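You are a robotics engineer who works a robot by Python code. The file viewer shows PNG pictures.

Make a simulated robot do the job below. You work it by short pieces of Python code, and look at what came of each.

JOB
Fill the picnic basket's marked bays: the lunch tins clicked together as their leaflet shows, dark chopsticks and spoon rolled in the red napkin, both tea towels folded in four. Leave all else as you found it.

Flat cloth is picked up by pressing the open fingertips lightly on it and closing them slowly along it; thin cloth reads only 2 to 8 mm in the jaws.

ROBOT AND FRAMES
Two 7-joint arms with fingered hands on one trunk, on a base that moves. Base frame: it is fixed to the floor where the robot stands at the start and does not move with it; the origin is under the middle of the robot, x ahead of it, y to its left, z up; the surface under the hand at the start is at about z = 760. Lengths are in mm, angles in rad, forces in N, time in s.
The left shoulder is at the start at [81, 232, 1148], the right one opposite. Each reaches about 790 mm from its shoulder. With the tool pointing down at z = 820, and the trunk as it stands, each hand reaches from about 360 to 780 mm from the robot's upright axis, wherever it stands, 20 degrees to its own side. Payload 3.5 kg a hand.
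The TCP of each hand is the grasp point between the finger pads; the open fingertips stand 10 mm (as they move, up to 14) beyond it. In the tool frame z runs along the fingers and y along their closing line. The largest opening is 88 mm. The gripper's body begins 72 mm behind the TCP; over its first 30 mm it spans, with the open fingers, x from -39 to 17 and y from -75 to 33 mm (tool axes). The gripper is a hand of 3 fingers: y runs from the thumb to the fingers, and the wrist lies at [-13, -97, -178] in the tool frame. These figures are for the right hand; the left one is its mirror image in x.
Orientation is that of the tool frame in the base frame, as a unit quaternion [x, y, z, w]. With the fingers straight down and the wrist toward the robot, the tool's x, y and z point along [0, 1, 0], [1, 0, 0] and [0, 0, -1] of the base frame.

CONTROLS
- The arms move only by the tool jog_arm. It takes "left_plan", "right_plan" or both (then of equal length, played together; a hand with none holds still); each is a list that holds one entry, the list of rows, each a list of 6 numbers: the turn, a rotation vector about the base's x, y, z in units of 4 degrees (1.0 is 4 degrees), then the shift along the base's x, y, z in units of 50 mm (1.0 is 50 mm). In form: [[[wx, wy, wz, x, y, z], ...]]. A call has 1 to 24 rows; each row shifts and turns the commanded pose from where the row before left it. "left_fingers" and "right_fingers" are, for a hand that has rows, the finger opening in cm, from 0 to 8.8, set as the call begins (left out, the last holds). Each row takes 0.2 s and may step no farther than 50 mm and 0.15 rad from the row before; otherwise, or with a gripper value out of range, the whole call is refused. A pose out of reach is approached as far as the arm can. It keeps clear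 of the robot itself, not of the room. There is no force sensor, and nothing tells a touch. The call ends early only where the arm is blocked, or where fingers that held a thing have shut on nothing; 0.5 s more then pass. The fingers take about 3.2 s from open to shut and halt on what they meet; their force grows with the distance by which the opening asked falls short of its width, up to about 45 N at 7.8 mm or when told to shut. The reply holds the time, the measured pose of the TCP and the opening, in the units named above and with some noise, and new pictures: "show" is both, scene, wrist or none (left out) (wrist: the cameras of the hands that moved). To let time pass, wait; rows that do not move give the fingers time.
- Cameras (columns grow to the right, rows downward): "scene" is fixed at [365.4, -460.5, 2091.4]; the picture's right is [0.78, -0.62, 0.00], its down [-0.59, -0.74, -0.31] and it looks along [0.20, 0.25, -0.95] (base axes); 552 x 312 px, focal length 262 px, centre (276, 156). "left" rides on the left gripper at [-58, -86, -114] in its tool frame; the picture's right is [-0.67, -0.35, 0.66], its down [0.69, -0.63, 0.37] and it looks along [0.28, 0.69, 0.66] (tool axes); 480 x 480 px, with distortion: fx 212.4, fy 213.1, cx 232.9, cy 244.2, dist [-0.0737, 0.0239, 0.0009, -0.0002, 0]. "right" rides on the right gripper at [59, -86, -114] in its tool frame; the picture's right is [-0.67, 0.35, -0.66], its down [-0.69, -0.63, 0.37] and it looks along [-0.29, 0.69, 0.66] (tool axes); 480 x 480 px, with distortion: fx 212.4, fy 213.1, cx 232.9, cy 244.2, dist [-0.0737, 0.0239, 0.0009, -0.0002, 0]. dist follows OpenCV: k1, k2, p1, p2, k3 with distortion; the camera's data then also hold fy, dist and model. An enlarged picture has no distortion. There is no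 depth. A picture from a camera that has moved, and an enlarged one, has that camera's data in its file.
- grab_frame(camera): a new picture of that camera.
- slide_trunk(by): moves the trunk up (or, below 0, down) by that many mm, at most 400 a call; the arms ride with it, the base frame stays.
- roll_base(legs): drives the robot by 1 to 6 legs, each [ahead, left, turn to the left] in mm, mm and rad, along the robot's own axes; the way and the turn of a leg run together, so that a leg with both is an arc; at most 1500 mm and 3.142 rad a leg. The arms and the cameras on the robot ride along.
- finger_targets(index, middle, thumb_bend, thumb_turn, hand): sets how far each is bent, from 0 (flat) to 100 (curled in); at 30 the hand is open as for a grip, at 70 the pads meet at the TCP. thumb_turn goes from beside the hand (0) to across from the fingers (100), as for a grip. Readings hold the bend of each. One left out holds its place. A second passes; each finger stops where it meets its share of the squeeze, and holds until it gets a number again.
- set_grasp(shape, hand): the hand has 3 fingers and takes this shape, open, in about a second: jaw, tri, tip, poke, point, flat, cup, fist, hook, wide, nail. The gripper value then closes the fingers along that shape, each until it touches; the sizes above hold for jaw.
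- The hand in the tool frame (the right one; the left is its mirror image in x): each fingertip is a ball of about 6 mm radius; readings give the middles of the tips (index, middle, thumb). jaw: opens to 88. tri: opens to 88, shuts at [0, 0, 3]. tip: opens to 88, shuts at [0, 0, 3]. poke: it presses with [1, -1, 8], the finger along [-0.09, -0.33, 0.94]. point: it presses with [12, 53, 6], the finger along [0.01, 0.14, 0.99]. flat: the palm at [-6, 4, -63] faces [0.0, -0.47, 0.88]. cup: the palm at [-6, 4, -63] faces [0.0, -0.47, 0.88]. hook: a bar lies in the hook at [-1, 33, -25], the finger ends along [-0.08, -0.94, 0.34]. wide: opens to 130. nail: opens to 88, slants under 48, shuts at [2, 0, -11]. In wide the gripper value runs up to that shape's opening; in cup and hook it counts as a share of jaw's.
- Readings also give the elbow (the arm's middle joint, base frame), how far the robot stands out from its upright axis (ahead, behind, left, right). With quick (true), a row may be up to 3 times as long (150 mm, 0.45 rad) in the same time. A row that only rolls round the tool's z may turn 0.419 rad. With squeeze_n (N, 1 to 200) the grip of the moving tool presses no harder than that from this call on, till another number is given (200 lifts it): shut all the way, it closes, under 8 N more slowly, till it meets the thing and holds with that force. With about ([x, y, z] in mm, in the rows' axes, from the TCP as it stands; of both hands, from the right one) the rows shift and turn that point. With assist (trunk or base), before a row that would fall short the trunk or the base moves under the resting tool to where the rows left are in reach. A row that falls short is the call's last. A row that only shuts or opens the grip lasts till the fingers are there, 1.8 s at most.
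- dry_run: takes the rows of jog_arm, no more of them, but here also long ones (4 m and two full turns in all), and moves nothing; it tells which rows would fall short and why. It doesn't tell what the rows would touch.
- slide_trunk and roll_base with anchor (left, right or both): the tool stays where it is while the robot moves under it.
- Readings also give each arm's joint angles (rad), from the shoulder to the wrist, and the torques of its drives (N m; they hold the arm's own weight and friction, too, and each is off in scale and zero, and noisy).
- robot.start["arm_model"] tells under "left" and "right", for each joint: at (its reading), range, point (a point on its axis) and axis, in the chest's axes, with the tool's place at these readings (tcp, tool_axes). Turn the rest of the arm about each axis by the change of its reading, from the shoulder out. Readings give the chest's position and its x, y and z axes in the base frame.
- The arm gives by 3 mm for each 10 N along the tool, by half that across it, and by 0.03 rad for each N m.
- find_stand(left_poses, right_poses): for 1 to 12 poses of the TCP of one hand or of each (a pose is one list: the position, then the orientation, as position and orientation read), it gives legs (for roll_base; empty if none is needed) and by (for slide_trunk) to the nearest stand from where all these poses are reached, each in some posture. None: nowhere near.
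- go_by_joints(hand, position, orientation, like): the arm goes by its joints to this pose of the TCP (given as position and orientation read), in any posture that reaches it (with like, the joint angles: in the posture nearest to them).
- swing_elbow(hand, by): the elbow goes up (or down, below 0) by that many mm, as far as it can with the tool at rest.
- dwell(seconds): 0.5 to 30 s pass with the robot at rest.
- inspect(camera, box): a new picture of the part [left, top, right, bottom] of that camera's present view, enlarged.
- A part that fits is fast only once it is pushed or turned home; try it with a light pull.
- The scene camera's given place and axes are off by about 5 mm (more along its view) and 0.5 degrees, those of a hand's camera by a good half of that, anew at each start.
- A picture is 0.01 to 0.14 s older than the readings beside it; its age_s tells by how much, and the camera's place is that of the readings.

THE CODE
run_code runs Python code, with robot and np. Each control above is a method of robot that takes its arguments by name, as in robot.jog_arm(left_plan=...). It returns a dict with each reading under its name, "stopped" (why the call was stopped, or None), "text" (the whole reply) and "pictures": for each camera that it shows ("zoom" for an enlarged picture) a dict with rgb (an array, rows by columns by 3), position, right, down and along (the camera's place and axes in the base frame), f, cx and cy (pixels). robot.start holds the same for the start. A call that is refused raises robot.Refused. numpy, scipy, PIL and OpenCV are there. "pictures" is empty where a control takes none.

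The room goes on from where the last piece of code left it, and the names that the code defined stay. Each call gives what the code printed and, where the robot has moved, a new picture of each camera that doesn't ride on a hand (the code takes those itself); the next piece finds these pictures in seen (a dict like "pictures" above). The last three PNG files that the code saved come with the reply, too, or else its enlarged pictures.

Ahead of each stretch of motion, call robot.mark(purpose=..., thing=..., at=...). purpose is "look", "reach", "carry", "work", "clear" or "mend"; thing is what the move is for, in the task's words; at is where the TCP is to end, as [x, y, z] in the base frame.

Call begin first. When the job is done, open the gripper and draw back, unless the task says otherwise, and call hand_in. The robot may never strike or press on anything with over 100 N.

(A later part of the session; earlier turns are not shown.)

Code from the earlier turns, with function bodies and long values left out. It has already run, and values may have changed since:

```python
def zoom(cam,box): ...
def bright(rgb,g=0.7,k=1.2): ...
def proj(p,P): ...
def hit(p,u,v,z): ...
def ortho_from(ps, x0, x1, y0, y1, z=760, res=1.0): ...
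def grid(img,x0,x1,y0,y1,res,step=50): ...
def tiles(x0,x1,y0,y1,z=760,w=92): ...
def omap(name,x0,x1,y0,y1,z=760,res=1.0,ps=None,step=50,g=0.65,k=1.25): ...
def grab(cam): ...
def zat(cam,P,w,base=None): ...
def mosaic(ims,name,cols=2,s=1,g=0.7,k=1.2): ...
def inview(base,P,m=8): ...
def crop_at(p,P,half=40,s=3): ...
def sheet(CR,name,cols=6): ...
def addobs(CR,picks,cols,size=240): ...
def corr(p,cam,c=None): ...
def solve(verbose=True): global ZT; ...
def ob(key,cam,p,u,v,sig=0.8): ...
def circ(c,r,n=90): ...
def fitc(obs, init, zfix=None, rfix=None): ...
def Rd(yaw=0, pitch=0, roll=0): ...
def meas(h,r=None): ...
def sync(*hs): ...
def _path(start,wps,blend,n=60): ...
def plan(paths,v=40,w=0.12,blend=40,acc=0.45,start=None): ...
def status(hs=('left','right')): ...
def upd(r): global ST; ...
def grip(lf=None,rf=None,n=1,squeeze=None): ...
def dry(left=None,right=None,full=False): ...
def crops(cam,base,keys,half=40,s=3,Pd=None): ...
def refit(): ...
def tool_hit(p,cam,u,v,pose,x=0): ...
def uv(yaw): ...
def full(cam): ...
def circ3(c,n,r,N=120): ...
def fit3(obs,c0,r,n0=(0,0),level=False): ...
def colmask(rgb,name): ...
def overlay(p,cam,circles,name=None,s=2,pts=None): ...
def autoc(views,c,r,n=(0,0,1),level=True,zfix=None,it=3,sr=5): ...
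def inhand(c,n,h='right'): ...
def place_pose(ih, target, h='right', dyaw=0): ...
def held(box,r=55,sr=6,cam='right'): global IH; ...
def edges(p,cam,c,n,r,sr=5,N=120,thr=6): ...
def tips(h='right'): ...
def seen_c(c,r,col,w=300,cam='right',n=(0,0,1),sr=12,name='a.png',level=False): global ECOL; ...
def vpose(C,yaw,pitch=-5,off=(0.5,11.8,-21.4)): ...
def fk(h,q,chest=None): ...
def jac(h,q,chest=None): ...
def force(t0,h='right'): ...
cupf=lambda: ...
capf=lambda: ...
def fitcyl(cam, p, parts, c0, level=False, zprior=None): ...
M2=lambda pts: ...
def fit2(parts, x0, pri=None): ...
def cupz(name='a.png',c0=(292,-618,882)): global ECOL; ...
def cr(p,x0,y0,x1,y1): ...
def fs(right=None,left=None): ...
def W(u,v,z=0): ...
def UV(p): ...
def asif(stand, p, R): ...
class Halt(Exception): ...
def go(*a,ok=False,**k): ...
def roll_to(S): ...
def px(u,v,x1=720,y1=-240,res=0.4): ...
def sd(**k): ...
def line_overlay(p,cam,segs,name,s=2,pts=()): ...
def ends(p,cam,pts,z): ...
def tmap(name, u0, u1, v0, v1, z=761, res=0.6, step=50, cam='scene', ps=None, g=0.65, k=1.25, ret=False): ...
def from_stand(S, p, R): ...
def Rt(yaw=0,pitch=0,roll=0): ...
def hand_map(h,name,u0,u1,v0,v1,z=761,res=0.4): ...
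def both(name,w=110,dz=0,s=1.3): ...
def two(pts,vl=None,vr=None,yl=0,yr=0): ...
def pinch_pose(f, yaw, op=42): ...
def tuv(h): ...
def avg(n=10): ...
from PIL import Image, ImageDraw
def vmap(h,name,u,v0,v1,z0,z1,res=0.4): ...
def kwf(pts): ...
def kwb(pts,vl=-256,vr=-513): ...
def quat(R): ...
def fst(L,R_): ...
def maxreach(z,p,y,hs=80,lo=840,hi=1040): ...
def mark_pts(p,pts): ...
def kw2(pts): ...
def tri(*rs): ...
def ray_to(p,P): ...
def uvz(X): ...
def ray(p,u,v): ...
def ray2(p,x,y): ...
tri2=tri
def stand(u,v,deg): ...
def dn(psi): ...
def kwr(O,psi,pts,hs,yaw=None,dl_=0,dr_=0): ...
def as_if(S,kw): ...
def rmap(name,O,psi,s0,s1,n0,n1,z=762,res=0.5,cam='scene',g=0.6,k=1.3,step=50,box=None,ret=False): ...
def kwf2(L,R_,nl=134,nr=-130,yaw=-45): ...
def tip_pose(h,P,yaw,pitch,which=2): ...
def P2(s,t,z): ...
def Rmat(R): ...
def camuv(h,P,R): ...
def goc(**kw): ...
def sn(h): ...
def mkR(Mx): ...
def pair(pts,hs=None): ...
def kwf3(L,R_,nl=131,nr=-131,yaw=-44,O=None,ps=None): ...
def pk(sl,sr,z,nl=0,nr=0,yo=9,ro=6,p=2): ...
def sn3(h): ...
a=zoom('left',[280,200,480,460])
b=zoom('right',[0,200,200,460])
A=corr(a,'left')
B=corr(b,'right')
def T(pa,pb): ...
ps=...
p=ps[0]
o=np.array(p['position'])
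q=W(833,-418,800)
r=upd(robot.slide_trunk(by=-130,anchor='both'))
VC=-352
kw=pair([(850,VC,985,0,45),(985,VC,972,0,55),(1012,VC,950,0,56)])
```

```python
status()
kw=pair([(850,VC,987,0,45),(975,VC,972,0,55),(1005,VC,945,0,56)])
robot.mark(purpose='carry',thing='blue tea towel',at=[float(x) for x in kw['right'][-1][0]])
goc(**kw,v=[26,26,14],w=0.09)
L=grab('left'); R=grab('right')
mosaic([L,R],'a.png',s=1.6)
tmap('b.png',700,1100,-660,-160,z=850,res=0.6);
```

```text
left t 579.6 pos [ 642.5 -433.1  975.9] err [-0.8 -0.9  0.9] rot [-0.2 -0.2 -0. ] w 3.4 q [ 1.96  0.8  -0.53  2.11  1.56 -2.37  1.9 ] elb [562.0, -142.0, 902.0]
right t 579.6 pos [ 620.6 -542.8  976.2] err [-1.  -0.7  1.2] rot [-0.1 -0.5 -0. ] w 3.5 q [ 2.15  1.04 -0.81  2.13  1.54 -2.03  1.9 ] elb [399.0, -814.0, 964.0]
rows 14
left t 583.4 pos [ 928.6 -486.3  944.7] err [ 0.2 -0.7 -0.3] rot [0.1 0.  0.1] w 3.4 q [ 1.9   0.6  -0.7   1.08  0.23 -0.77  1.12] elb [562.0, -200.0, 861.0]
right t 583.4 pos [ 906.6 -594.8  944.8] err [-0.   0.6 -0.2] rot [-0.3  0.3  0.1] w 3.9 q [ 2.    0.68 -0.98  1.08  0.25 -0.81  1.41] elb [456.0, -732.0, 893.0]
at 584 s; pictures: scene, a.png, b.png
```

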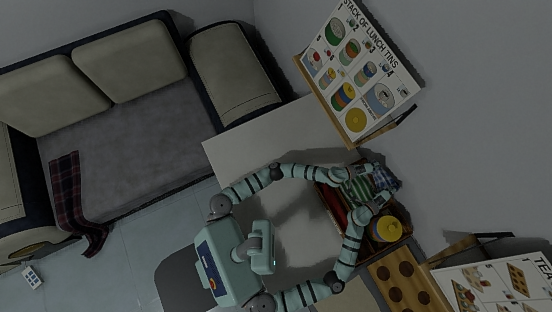

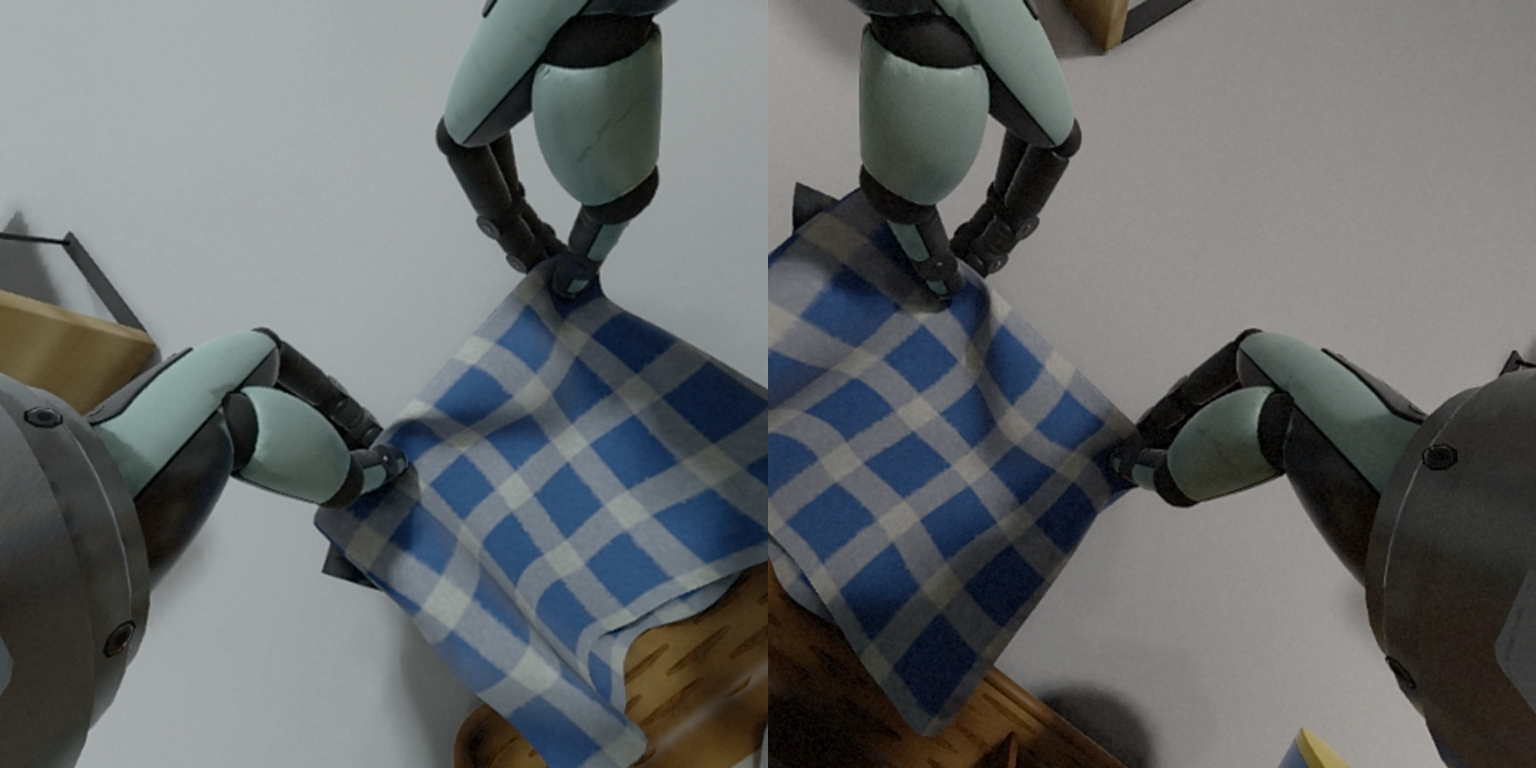

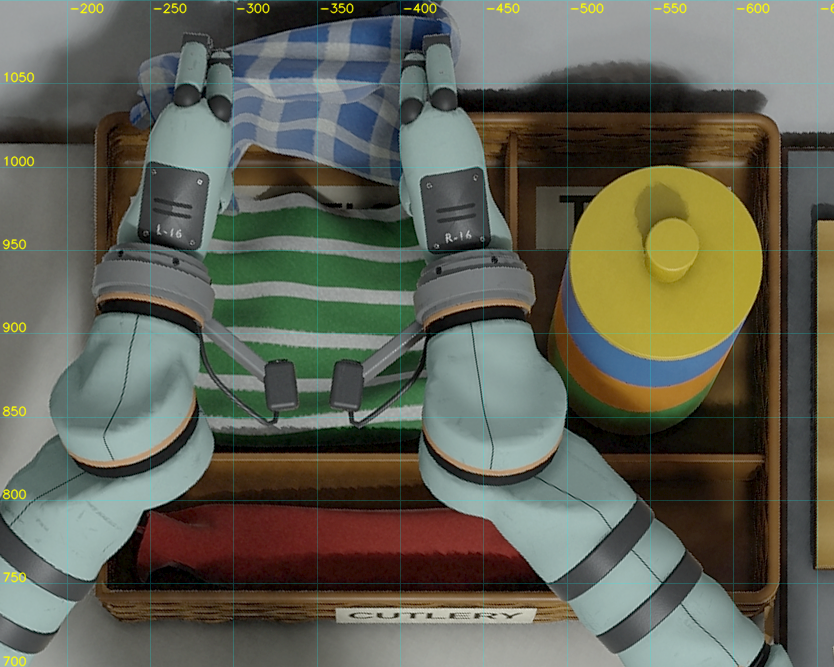

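```python
kw=pair([(1026,VC,932,0,56),(1027,VC,900,0,56)])
robot.mark(purpose='carry',thing='blue tea towel',at=[float(x) for x in kw['right'][-1][0]])
goc(**kw,v=[12,10],blend=15)
L=grab('left'); R=grab('right')
mosaic([L,R],'a.png',s=1.6)
tmap('b.png',780,1100,-560,-160,z=800,res=0.45);
```

```text
rows 6
left t 585.4 pos [ 950.4 -491.   899.3] err [ 0.5 -1.2 -0.7] rot [ 0.   0.1 -0.1] w 3.4 q [ 1.87  0.54 -0.73  0.93  0.07 -0.62  1.2 ] elb [560.0, -213.0, 848.0]
right t 585.4 pos [ 928.9 -599.4  899.8] err [ 0.7  0.3 -0.2] rot [-0.3  0.1  0.1] w 3.9 q [ 1.96  0.6  -0.97  0.93  0.08 -0.68  1.46] elb [462.0, -714.0, 871.0]
at 586 s; pictures: scene, a.png, b.png
```

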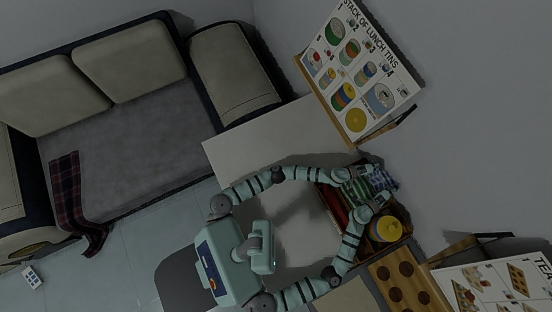

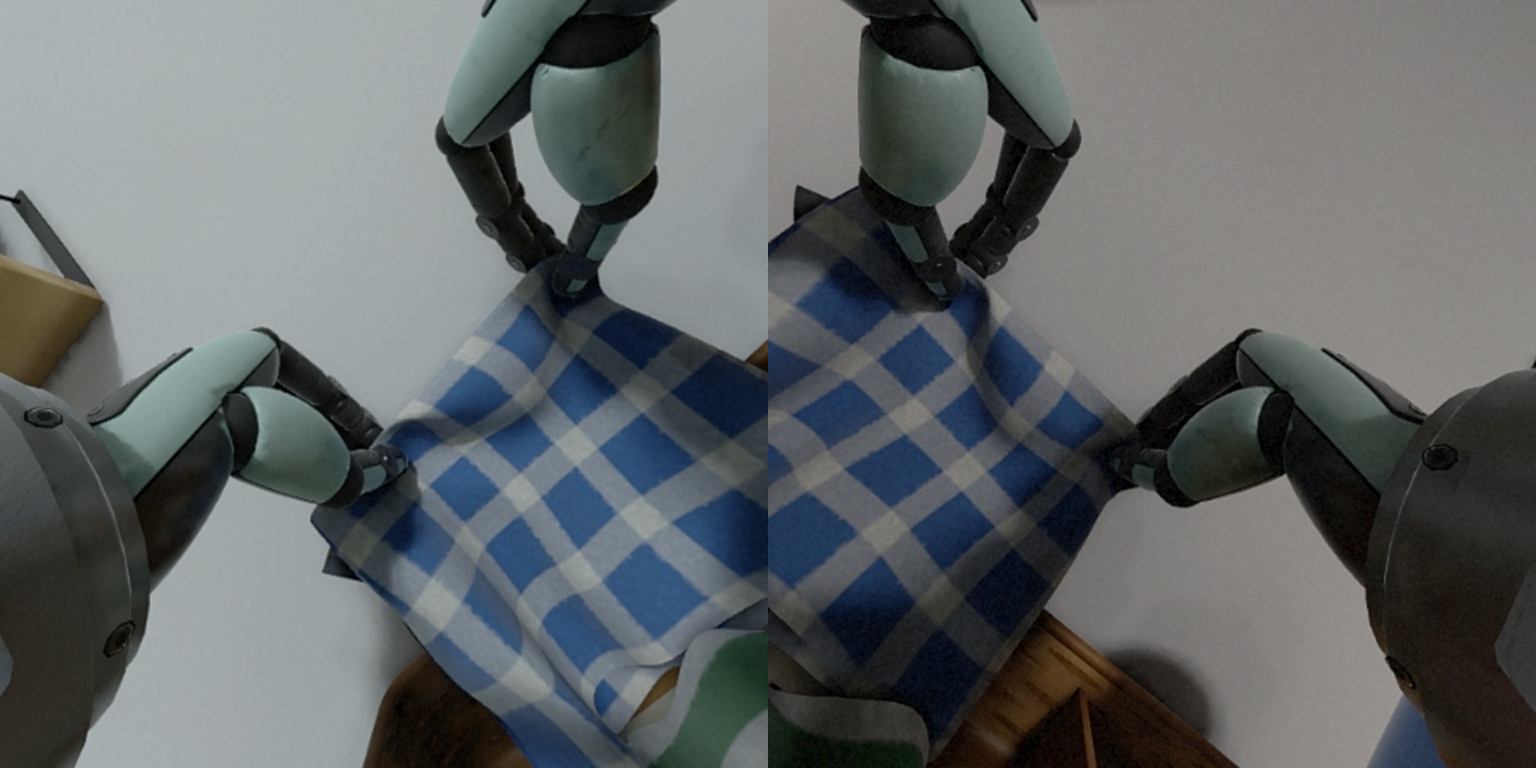

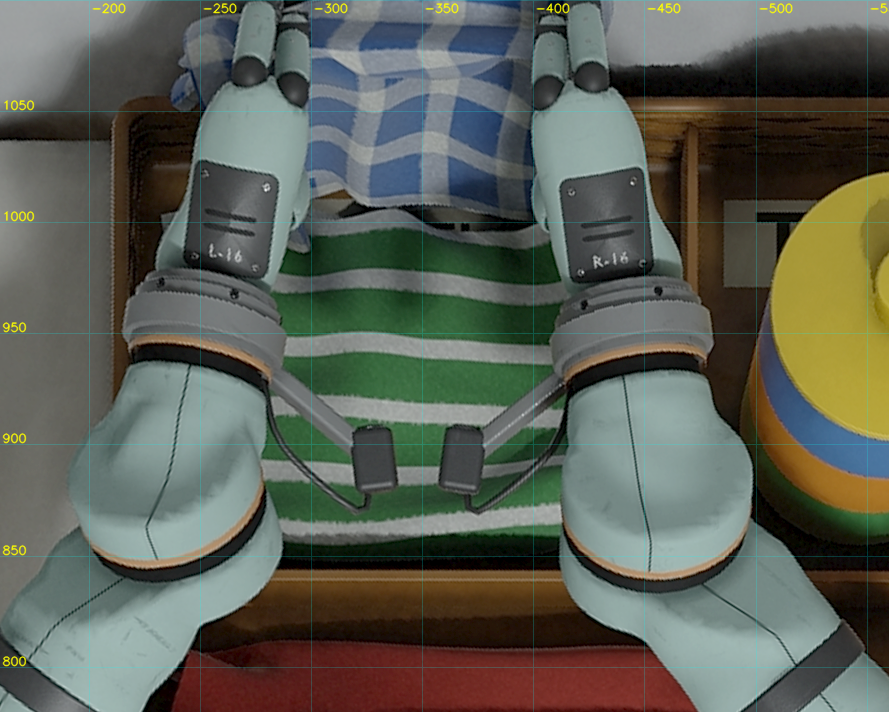

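```python
kw=pair([(988,VC,893,0,52),(955,VC,878,0,44)])
robot.mark(purpose='carry',thing='blue tea towel',at=[float(x) for x in kw['right'][-1][0]])
goc(**kw,v=11,blend=15)
L=grab('left'); R=grab('right')
mosaic([L,R],'a.png',s=1.6)
tmap('b.png',780,1100,-560,-160,z=800,res=0.45);
```

```text
rows 8
left t 587.5 pos [ 879.1 -477.   878.6] err [-0.2 -1.1  0.6] rot [-0.2 -0.4 -0.2] w 3.4 q [ 1.75  0.65 -0.66  1.37  0.47 -1.08  1.15] elb [558.0, -169.0, 825.0]
right t 587.5 pos [ 857.1 -586.1  878.2] err [-0.5 -0.4  0.2] rot [-0.1 -0.2 -0. ] w 3.8 q [ 1.88  0.76 -0.94  1.38  0.51 -1.09  1.41] elb [442.0, -763.0, 866.0]
at 588 s; pictures: scene, a.png, b.png
```

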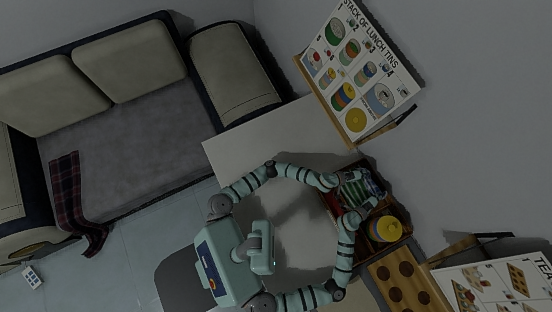

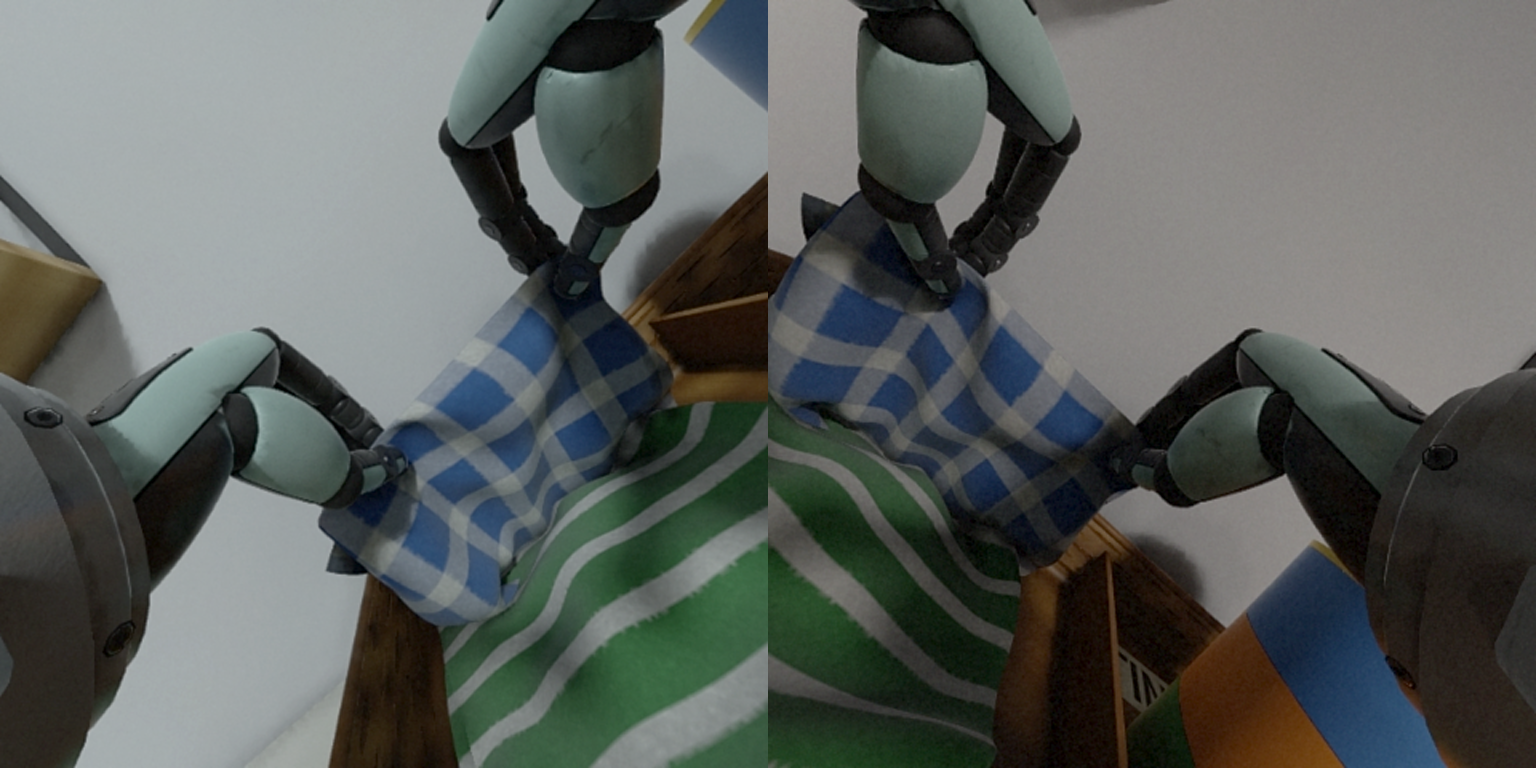

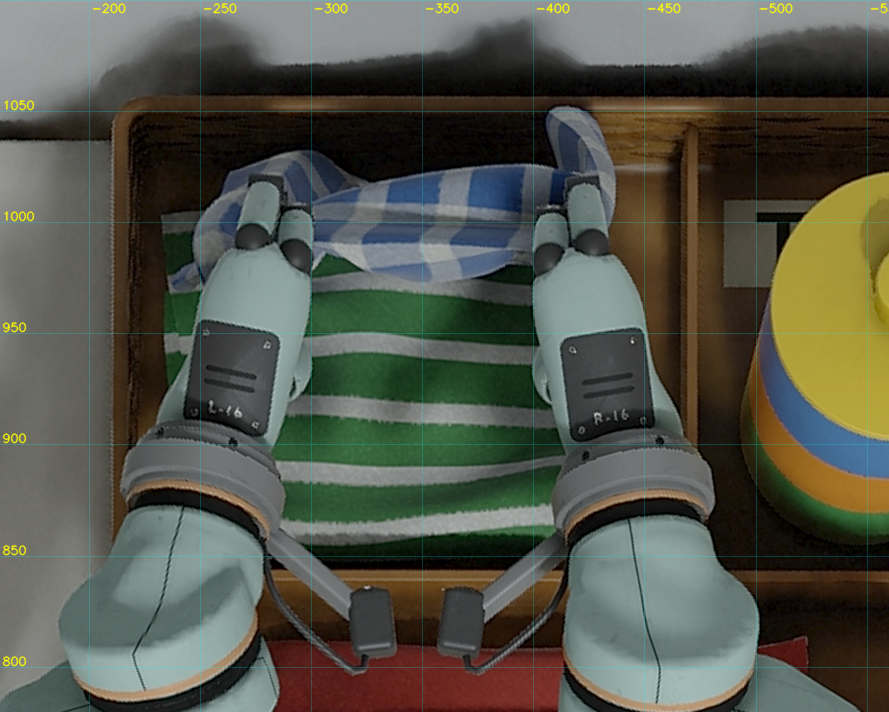

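```python
kw=pair([(926,VC,861,0,35),(900,VC,840,0,25)])
robot.mark(purpose='carry',thing='blue tea towel',at=[float(x) for x in kw['right'][-1][0]])
r=upd(robot.swing_elbow(hand='left',by=40)); print(r.get('stopped')); status()
goc(**kw,v=11,blend=15)
L=grab('left'); R=grab('right')
mosaic([L,R],'a.png',s=1.6)
tmap('b.png',780,1100,-560,-160,z=800,res=0.45);
```

```text
None
left t 588.7 pos [ 879.6 -477.5  877.2] err [ 0.3 -1.6 -0.8] rot [-0.3 -0.2 -0.3] w 3.4 q [ 1.87  0.77 -0.92  1.38  0.53 -1.04  1.36] elb [563.0, -150.0, 864.0]
right t 588.7 pos [ 857.8 -586.   877.7] err [ 0.2 -0.3 -0.3] rot [-0.2 -0.1 -0.1] w 3.8 q [ 1.9   0.77 -0.96  1.38  0.52 -1.09  1.43] elb [442.0, -764.0, 868.9]
rows 7
left t 590.6 pos [ 825.3 -465.7  840.1] err [-0.1 -0.5  0.1] rot [ 0.  -0.2  0. ] w 3.4 q [ 1.89  0.83 -0.92  1.52  1.   -1.36  1.36] elb [562.0, -136.0, 874.0]
right t 590.6 pos [ 802.9 -575.2  840.3] err [-0.7 -0.2  0.3] rot [-0.3 -0.2  0.2] w 3.6 q [ 1.89  0.81 -0.92  1.52  0.98 -1.41  1.41] elb [436.0, -776.0, 874.0]
at 591 s; pictures: scene, a.png, b.png
```

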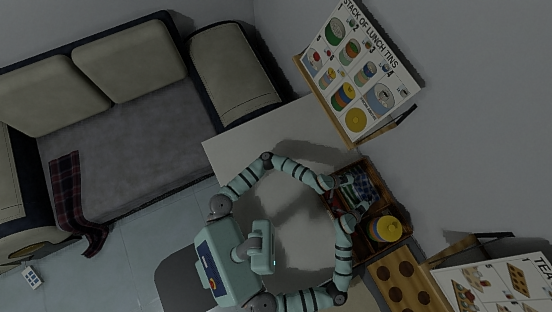

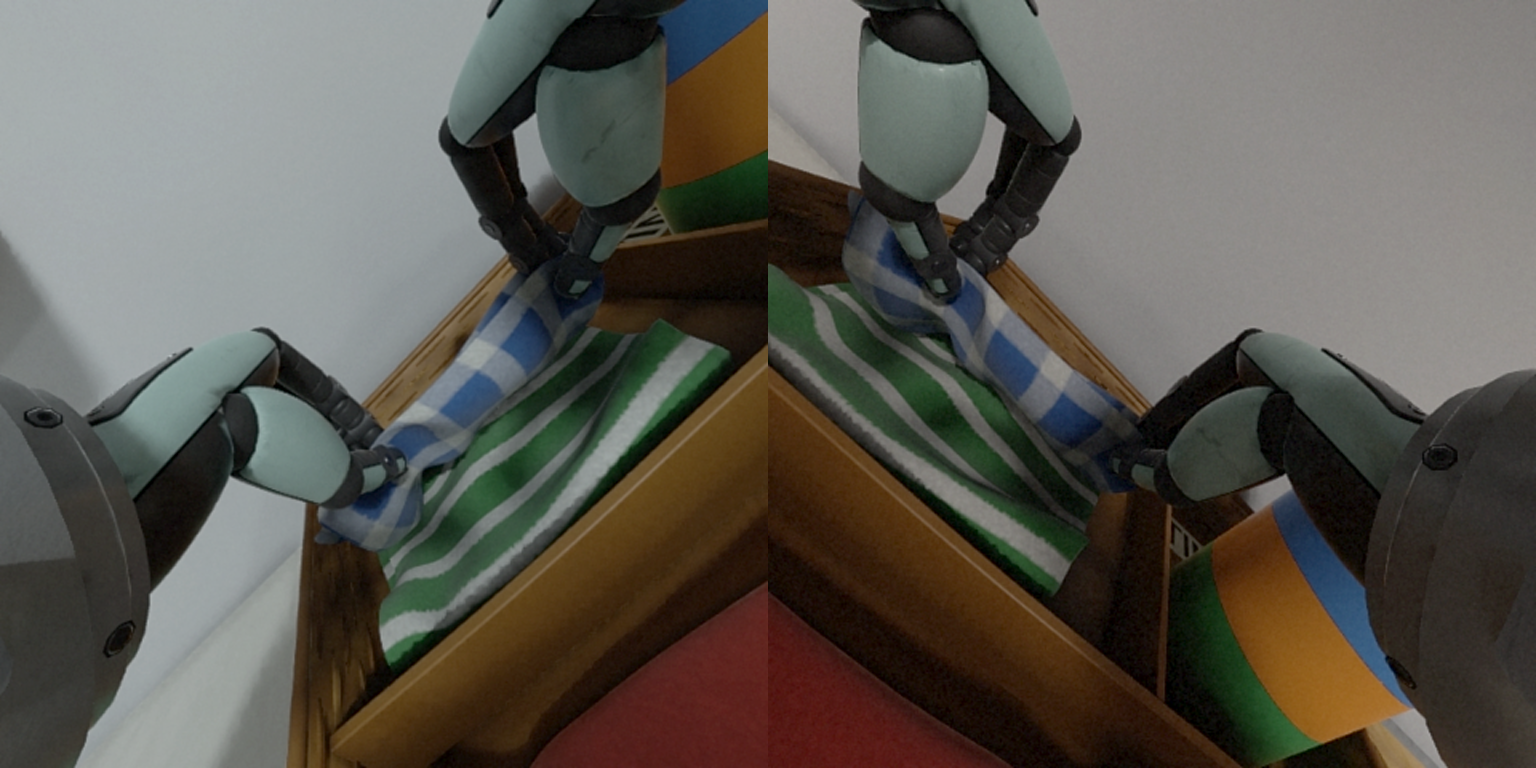

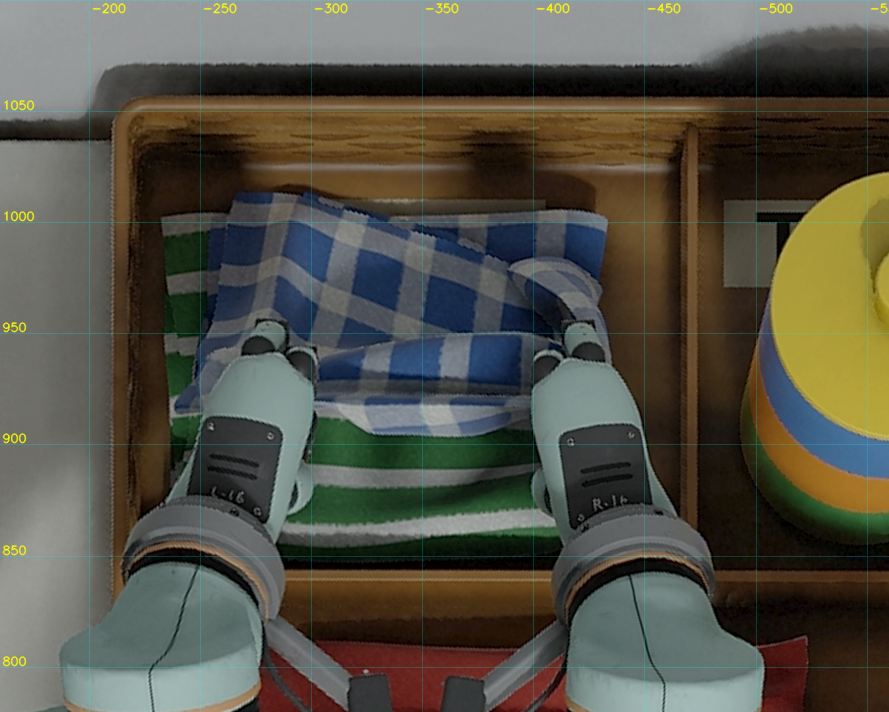

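```python
tmap('a.png',880,1050,-480,-220,z=800,res=0.22,step=25,g=0.6,k=1.35);
a=zoom('left',[270,120,420,270]); b=zoom('right',[130,200,280,350])
mosaic([a,b],'b.png',s=1.4)
```

```text
at 591 s; pictures: a.png, b.png
```

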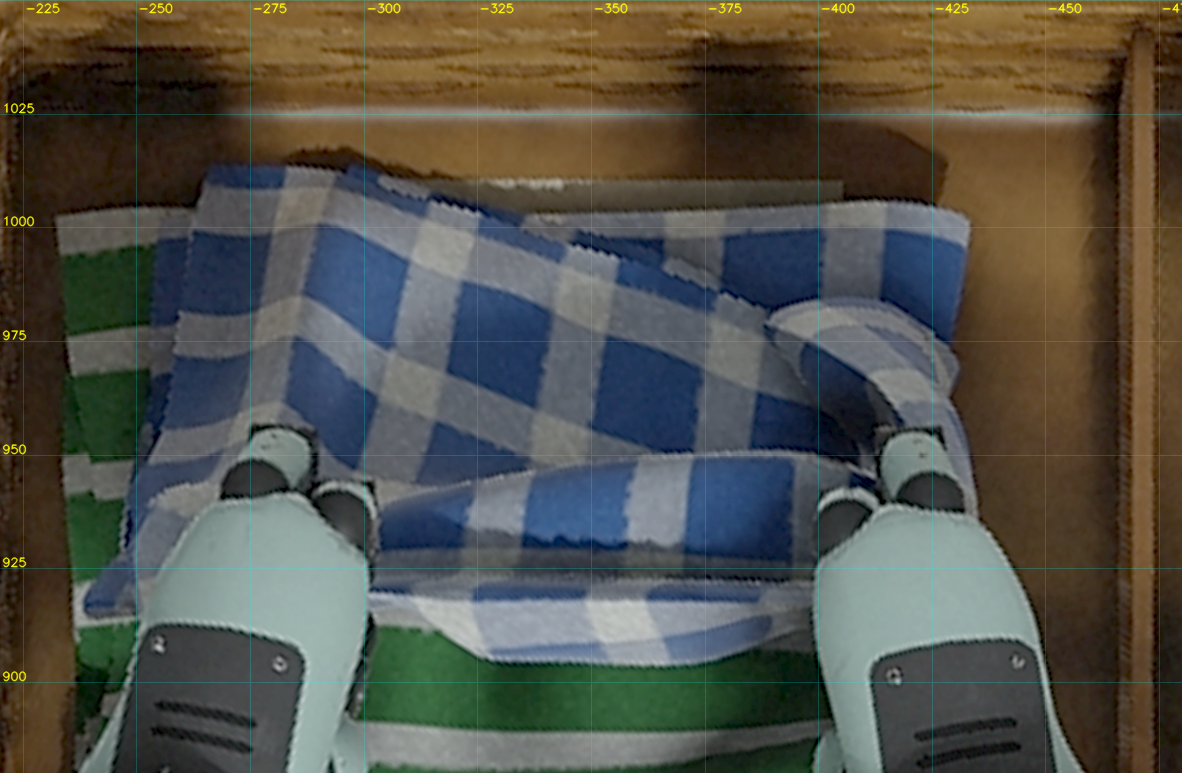

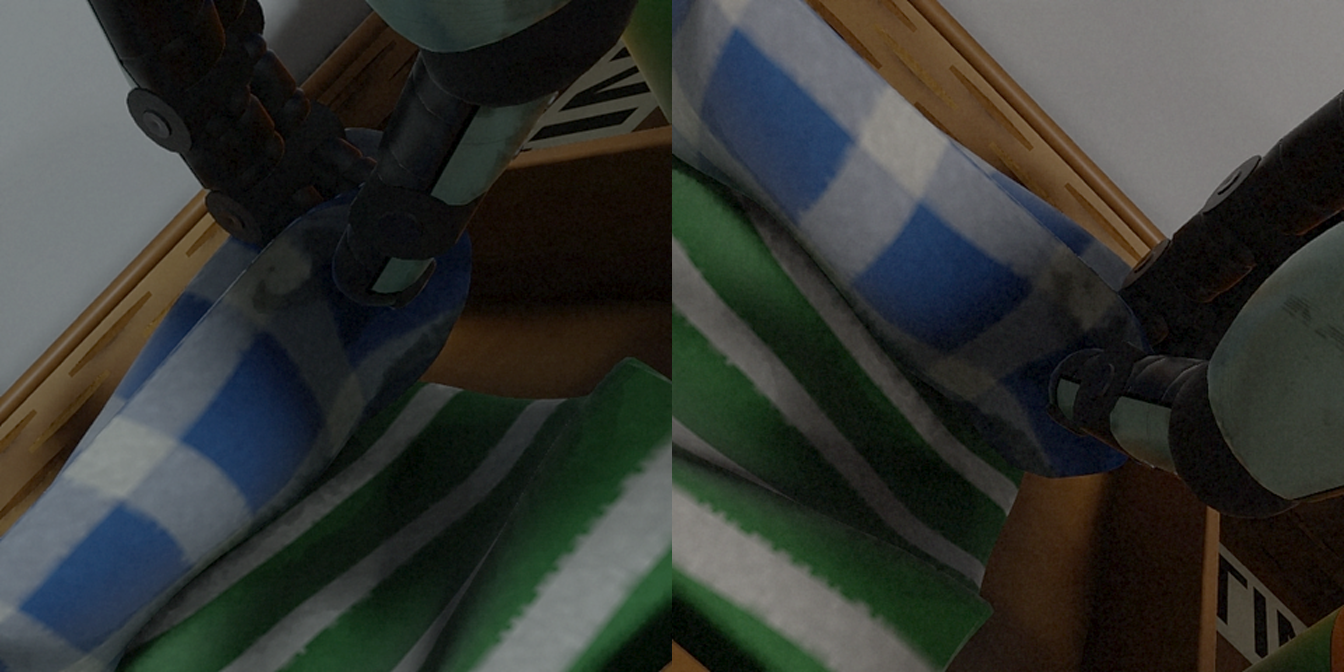

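```python
kw=pair([(887,VC,824,0,28)])
robot.mark(purpose='carry',thing='blue tea towel',at=[float(x) for x in kw['right'][-1][0]])
goc(**kw,v=8)
robot.mark(purpose='clear',thing='blue tea towel',at=[float(x) for x in kw['right'][-1][0]])
goc(**pair([(885,VC,827,0,26)]),lf=36,rf=36,post=5)
L=grab('left'); R=grab('right')
mosaic([L,R],'a.png',s=1.6)
tmap('b.png',820,1050,-480,-200,z=800,res=0.28,step=25,g=0.6,k=1.35);
```

```text
rows 3
left t 591.7 pos [ 811.4 -463.2  823.9] err [-1.2 -0.6 -0.1] rot [-0.2 -0.  -0.1] w 3.4 q [ 1.82  0.85 -0.92  1.63  0.9  -1.36  1.44] elb [559.0, -123.0, 859.0]
right t 591.7 pos [ 789.6 -572.5  824. ] err [-1.3  0.   0. ] rot [-0.2  0.   0.2] w 3.6 q [ 1.84  0.84 -0.94  1.62  0.89 -1.4   1.5 ] elb [428.0, -787.0, 862.0]
rows 7
left t 594.1 pos [ 809.8 -461.6  826.9] err [-0.9  0.7 -0.1] rot [-0.2  0.1 -0.1] w 35.3 q [ 1.83  0.85 -0.91  1.61  0.96 -1.39  1.43] elb [559.0, -124.0, 863.0]
right t 594.1 pos [ 788.3 -571.4  826.6] err [-0.6  0.7 -0.4] rot [-0.3  0.1  0. ] w 37.0 q [ 1.86  0.83 -0.94  1.61  0.95 -1.44  1.49] elb [431.0, -784.0, 867.0]
at 594 s; pictures: scene, a.png, b.png
```

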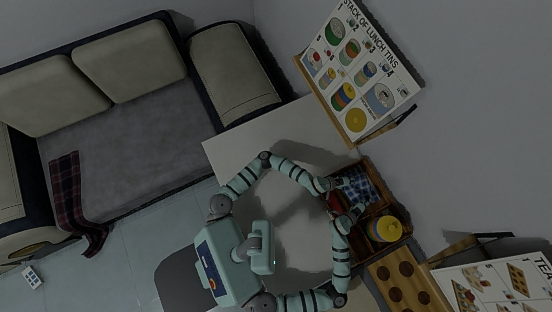

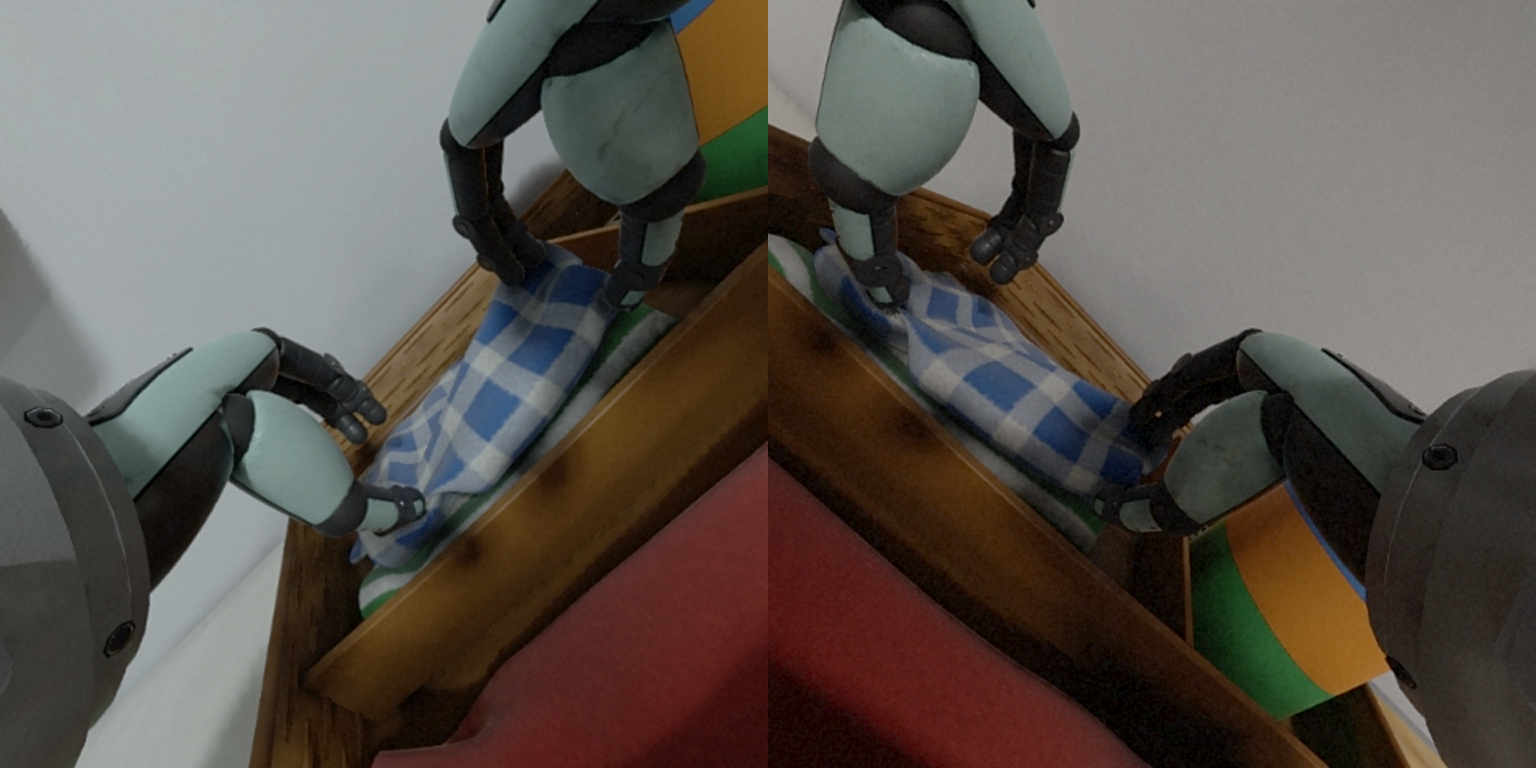

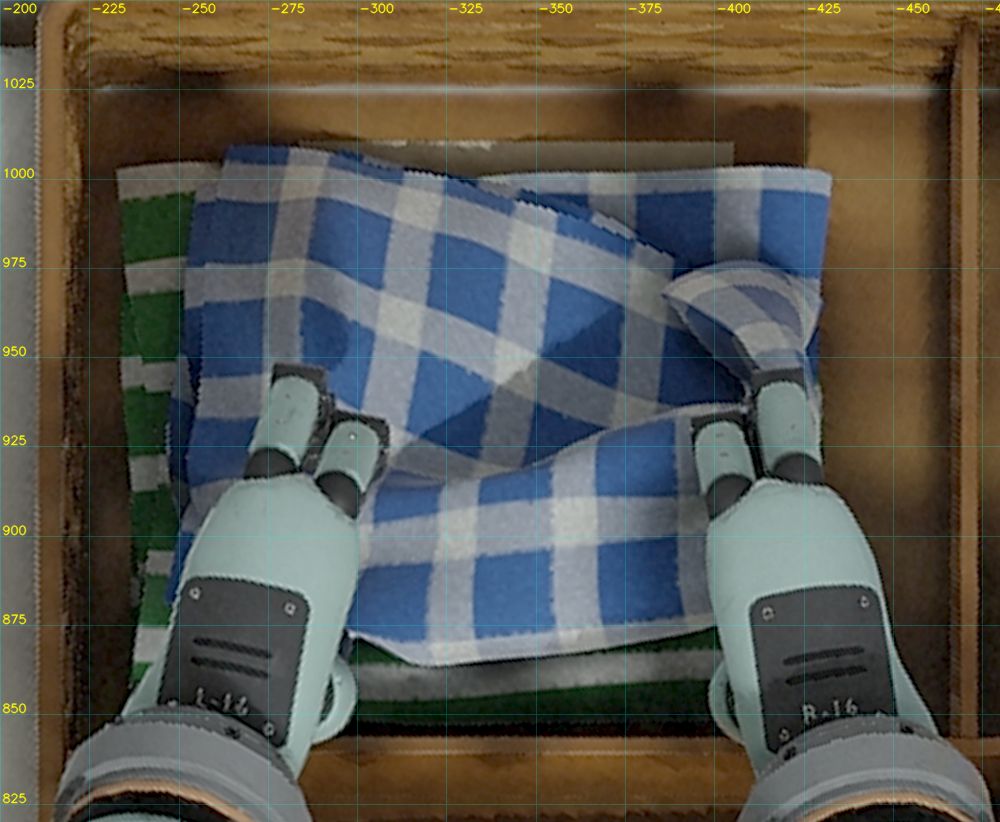

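```python
kw=pair([(872,VC,862,0,22),(835,VC,900,0,20)])
robot.mark(purpose='clear',thing='blue tea towel',at=[float(x) for x in kw['right'][-1][0]])
goc(**kw,v=[12,20],blend=20)
L=grab('left'); R=grab('right')
mosaic([L,R],'a.png',s=1.6)
tmap('b.png',820,1050,-480,-200,z=800,res=0.28,step=25,g=0.6,k=1.35);
```

```text
rows 7
left t 596.0 pos [ 761.1 -452.   899.5] err [-0.5  0.5 -0.5] rot [-0.2 -0.4 -0. ] w 35.3 q [ 1.99  0.9  -0.85  1.7   1.31 -1.68  1.51] elb [558.9, -122.0, 911.0]
right t 596.0 pos [ 739.2 -562.   899.3] err [-0.6  0.4 -0.7] rot [-0.3 -0.2  0.1] w 37.0 q [ 2.    0.88 -0.87  1.69  1.3  -1.73  1.56] elb [429.0, -786.0, 913.0]
at 596 s; pictures: scene, a.png, b.png
```

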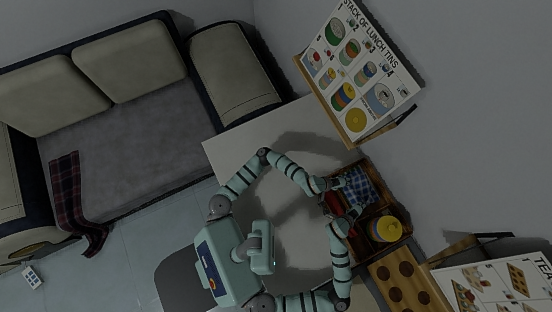

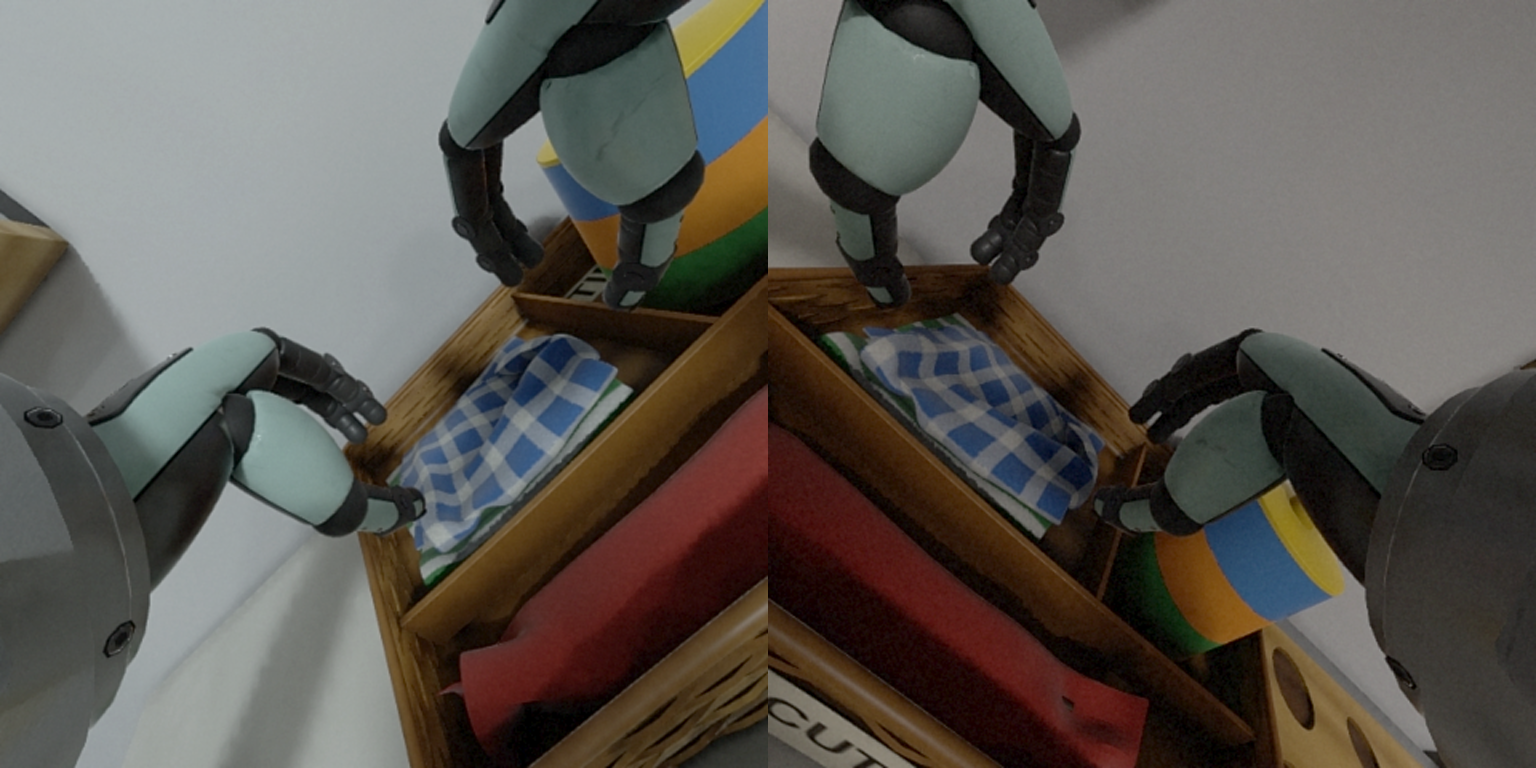

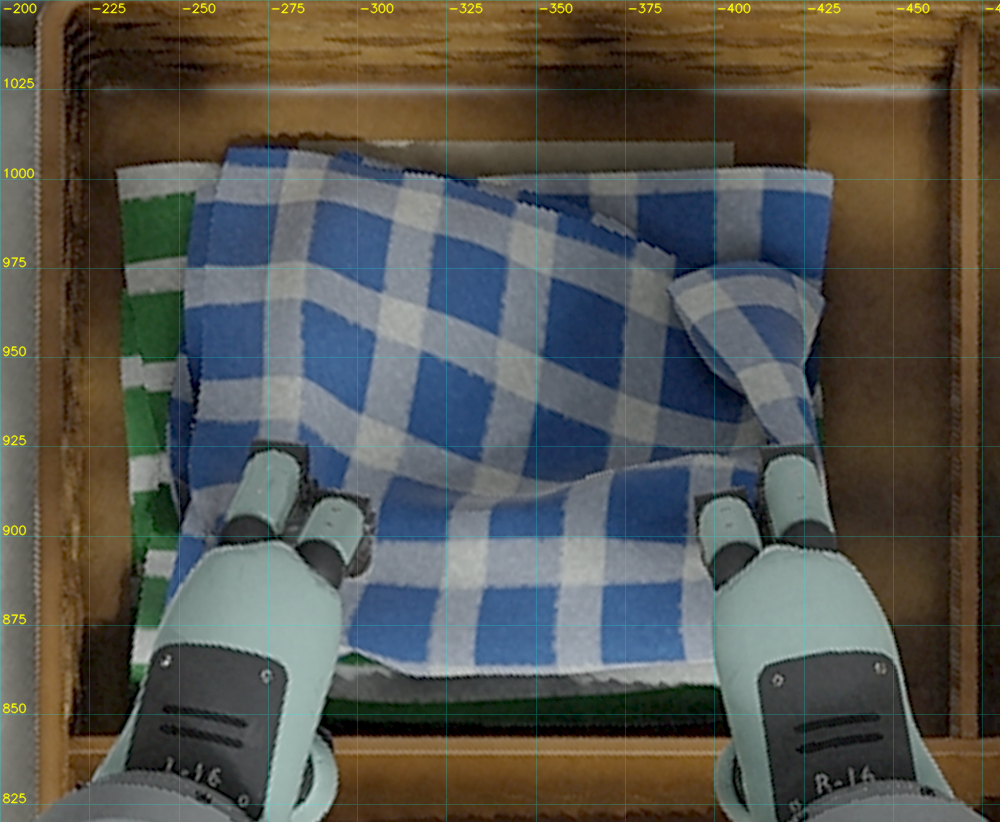

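```python
a=zoom('left',[290,180,400,290]); b=zoom('right',[120,230,230,340])
mosaic([a,b],'a.png',s=1.6)
I=np.array(Image.open('a.png').convert('RGB')); Image.fromarray(bright(I,0.65,1.3)).save('a.png')
tmap('b.png',880,1020,-460,-330,z=800,res=0.16,step=25,g=0.6,k=1.35);
```

```text
at 596 s; pictures: a.png, b.png
```

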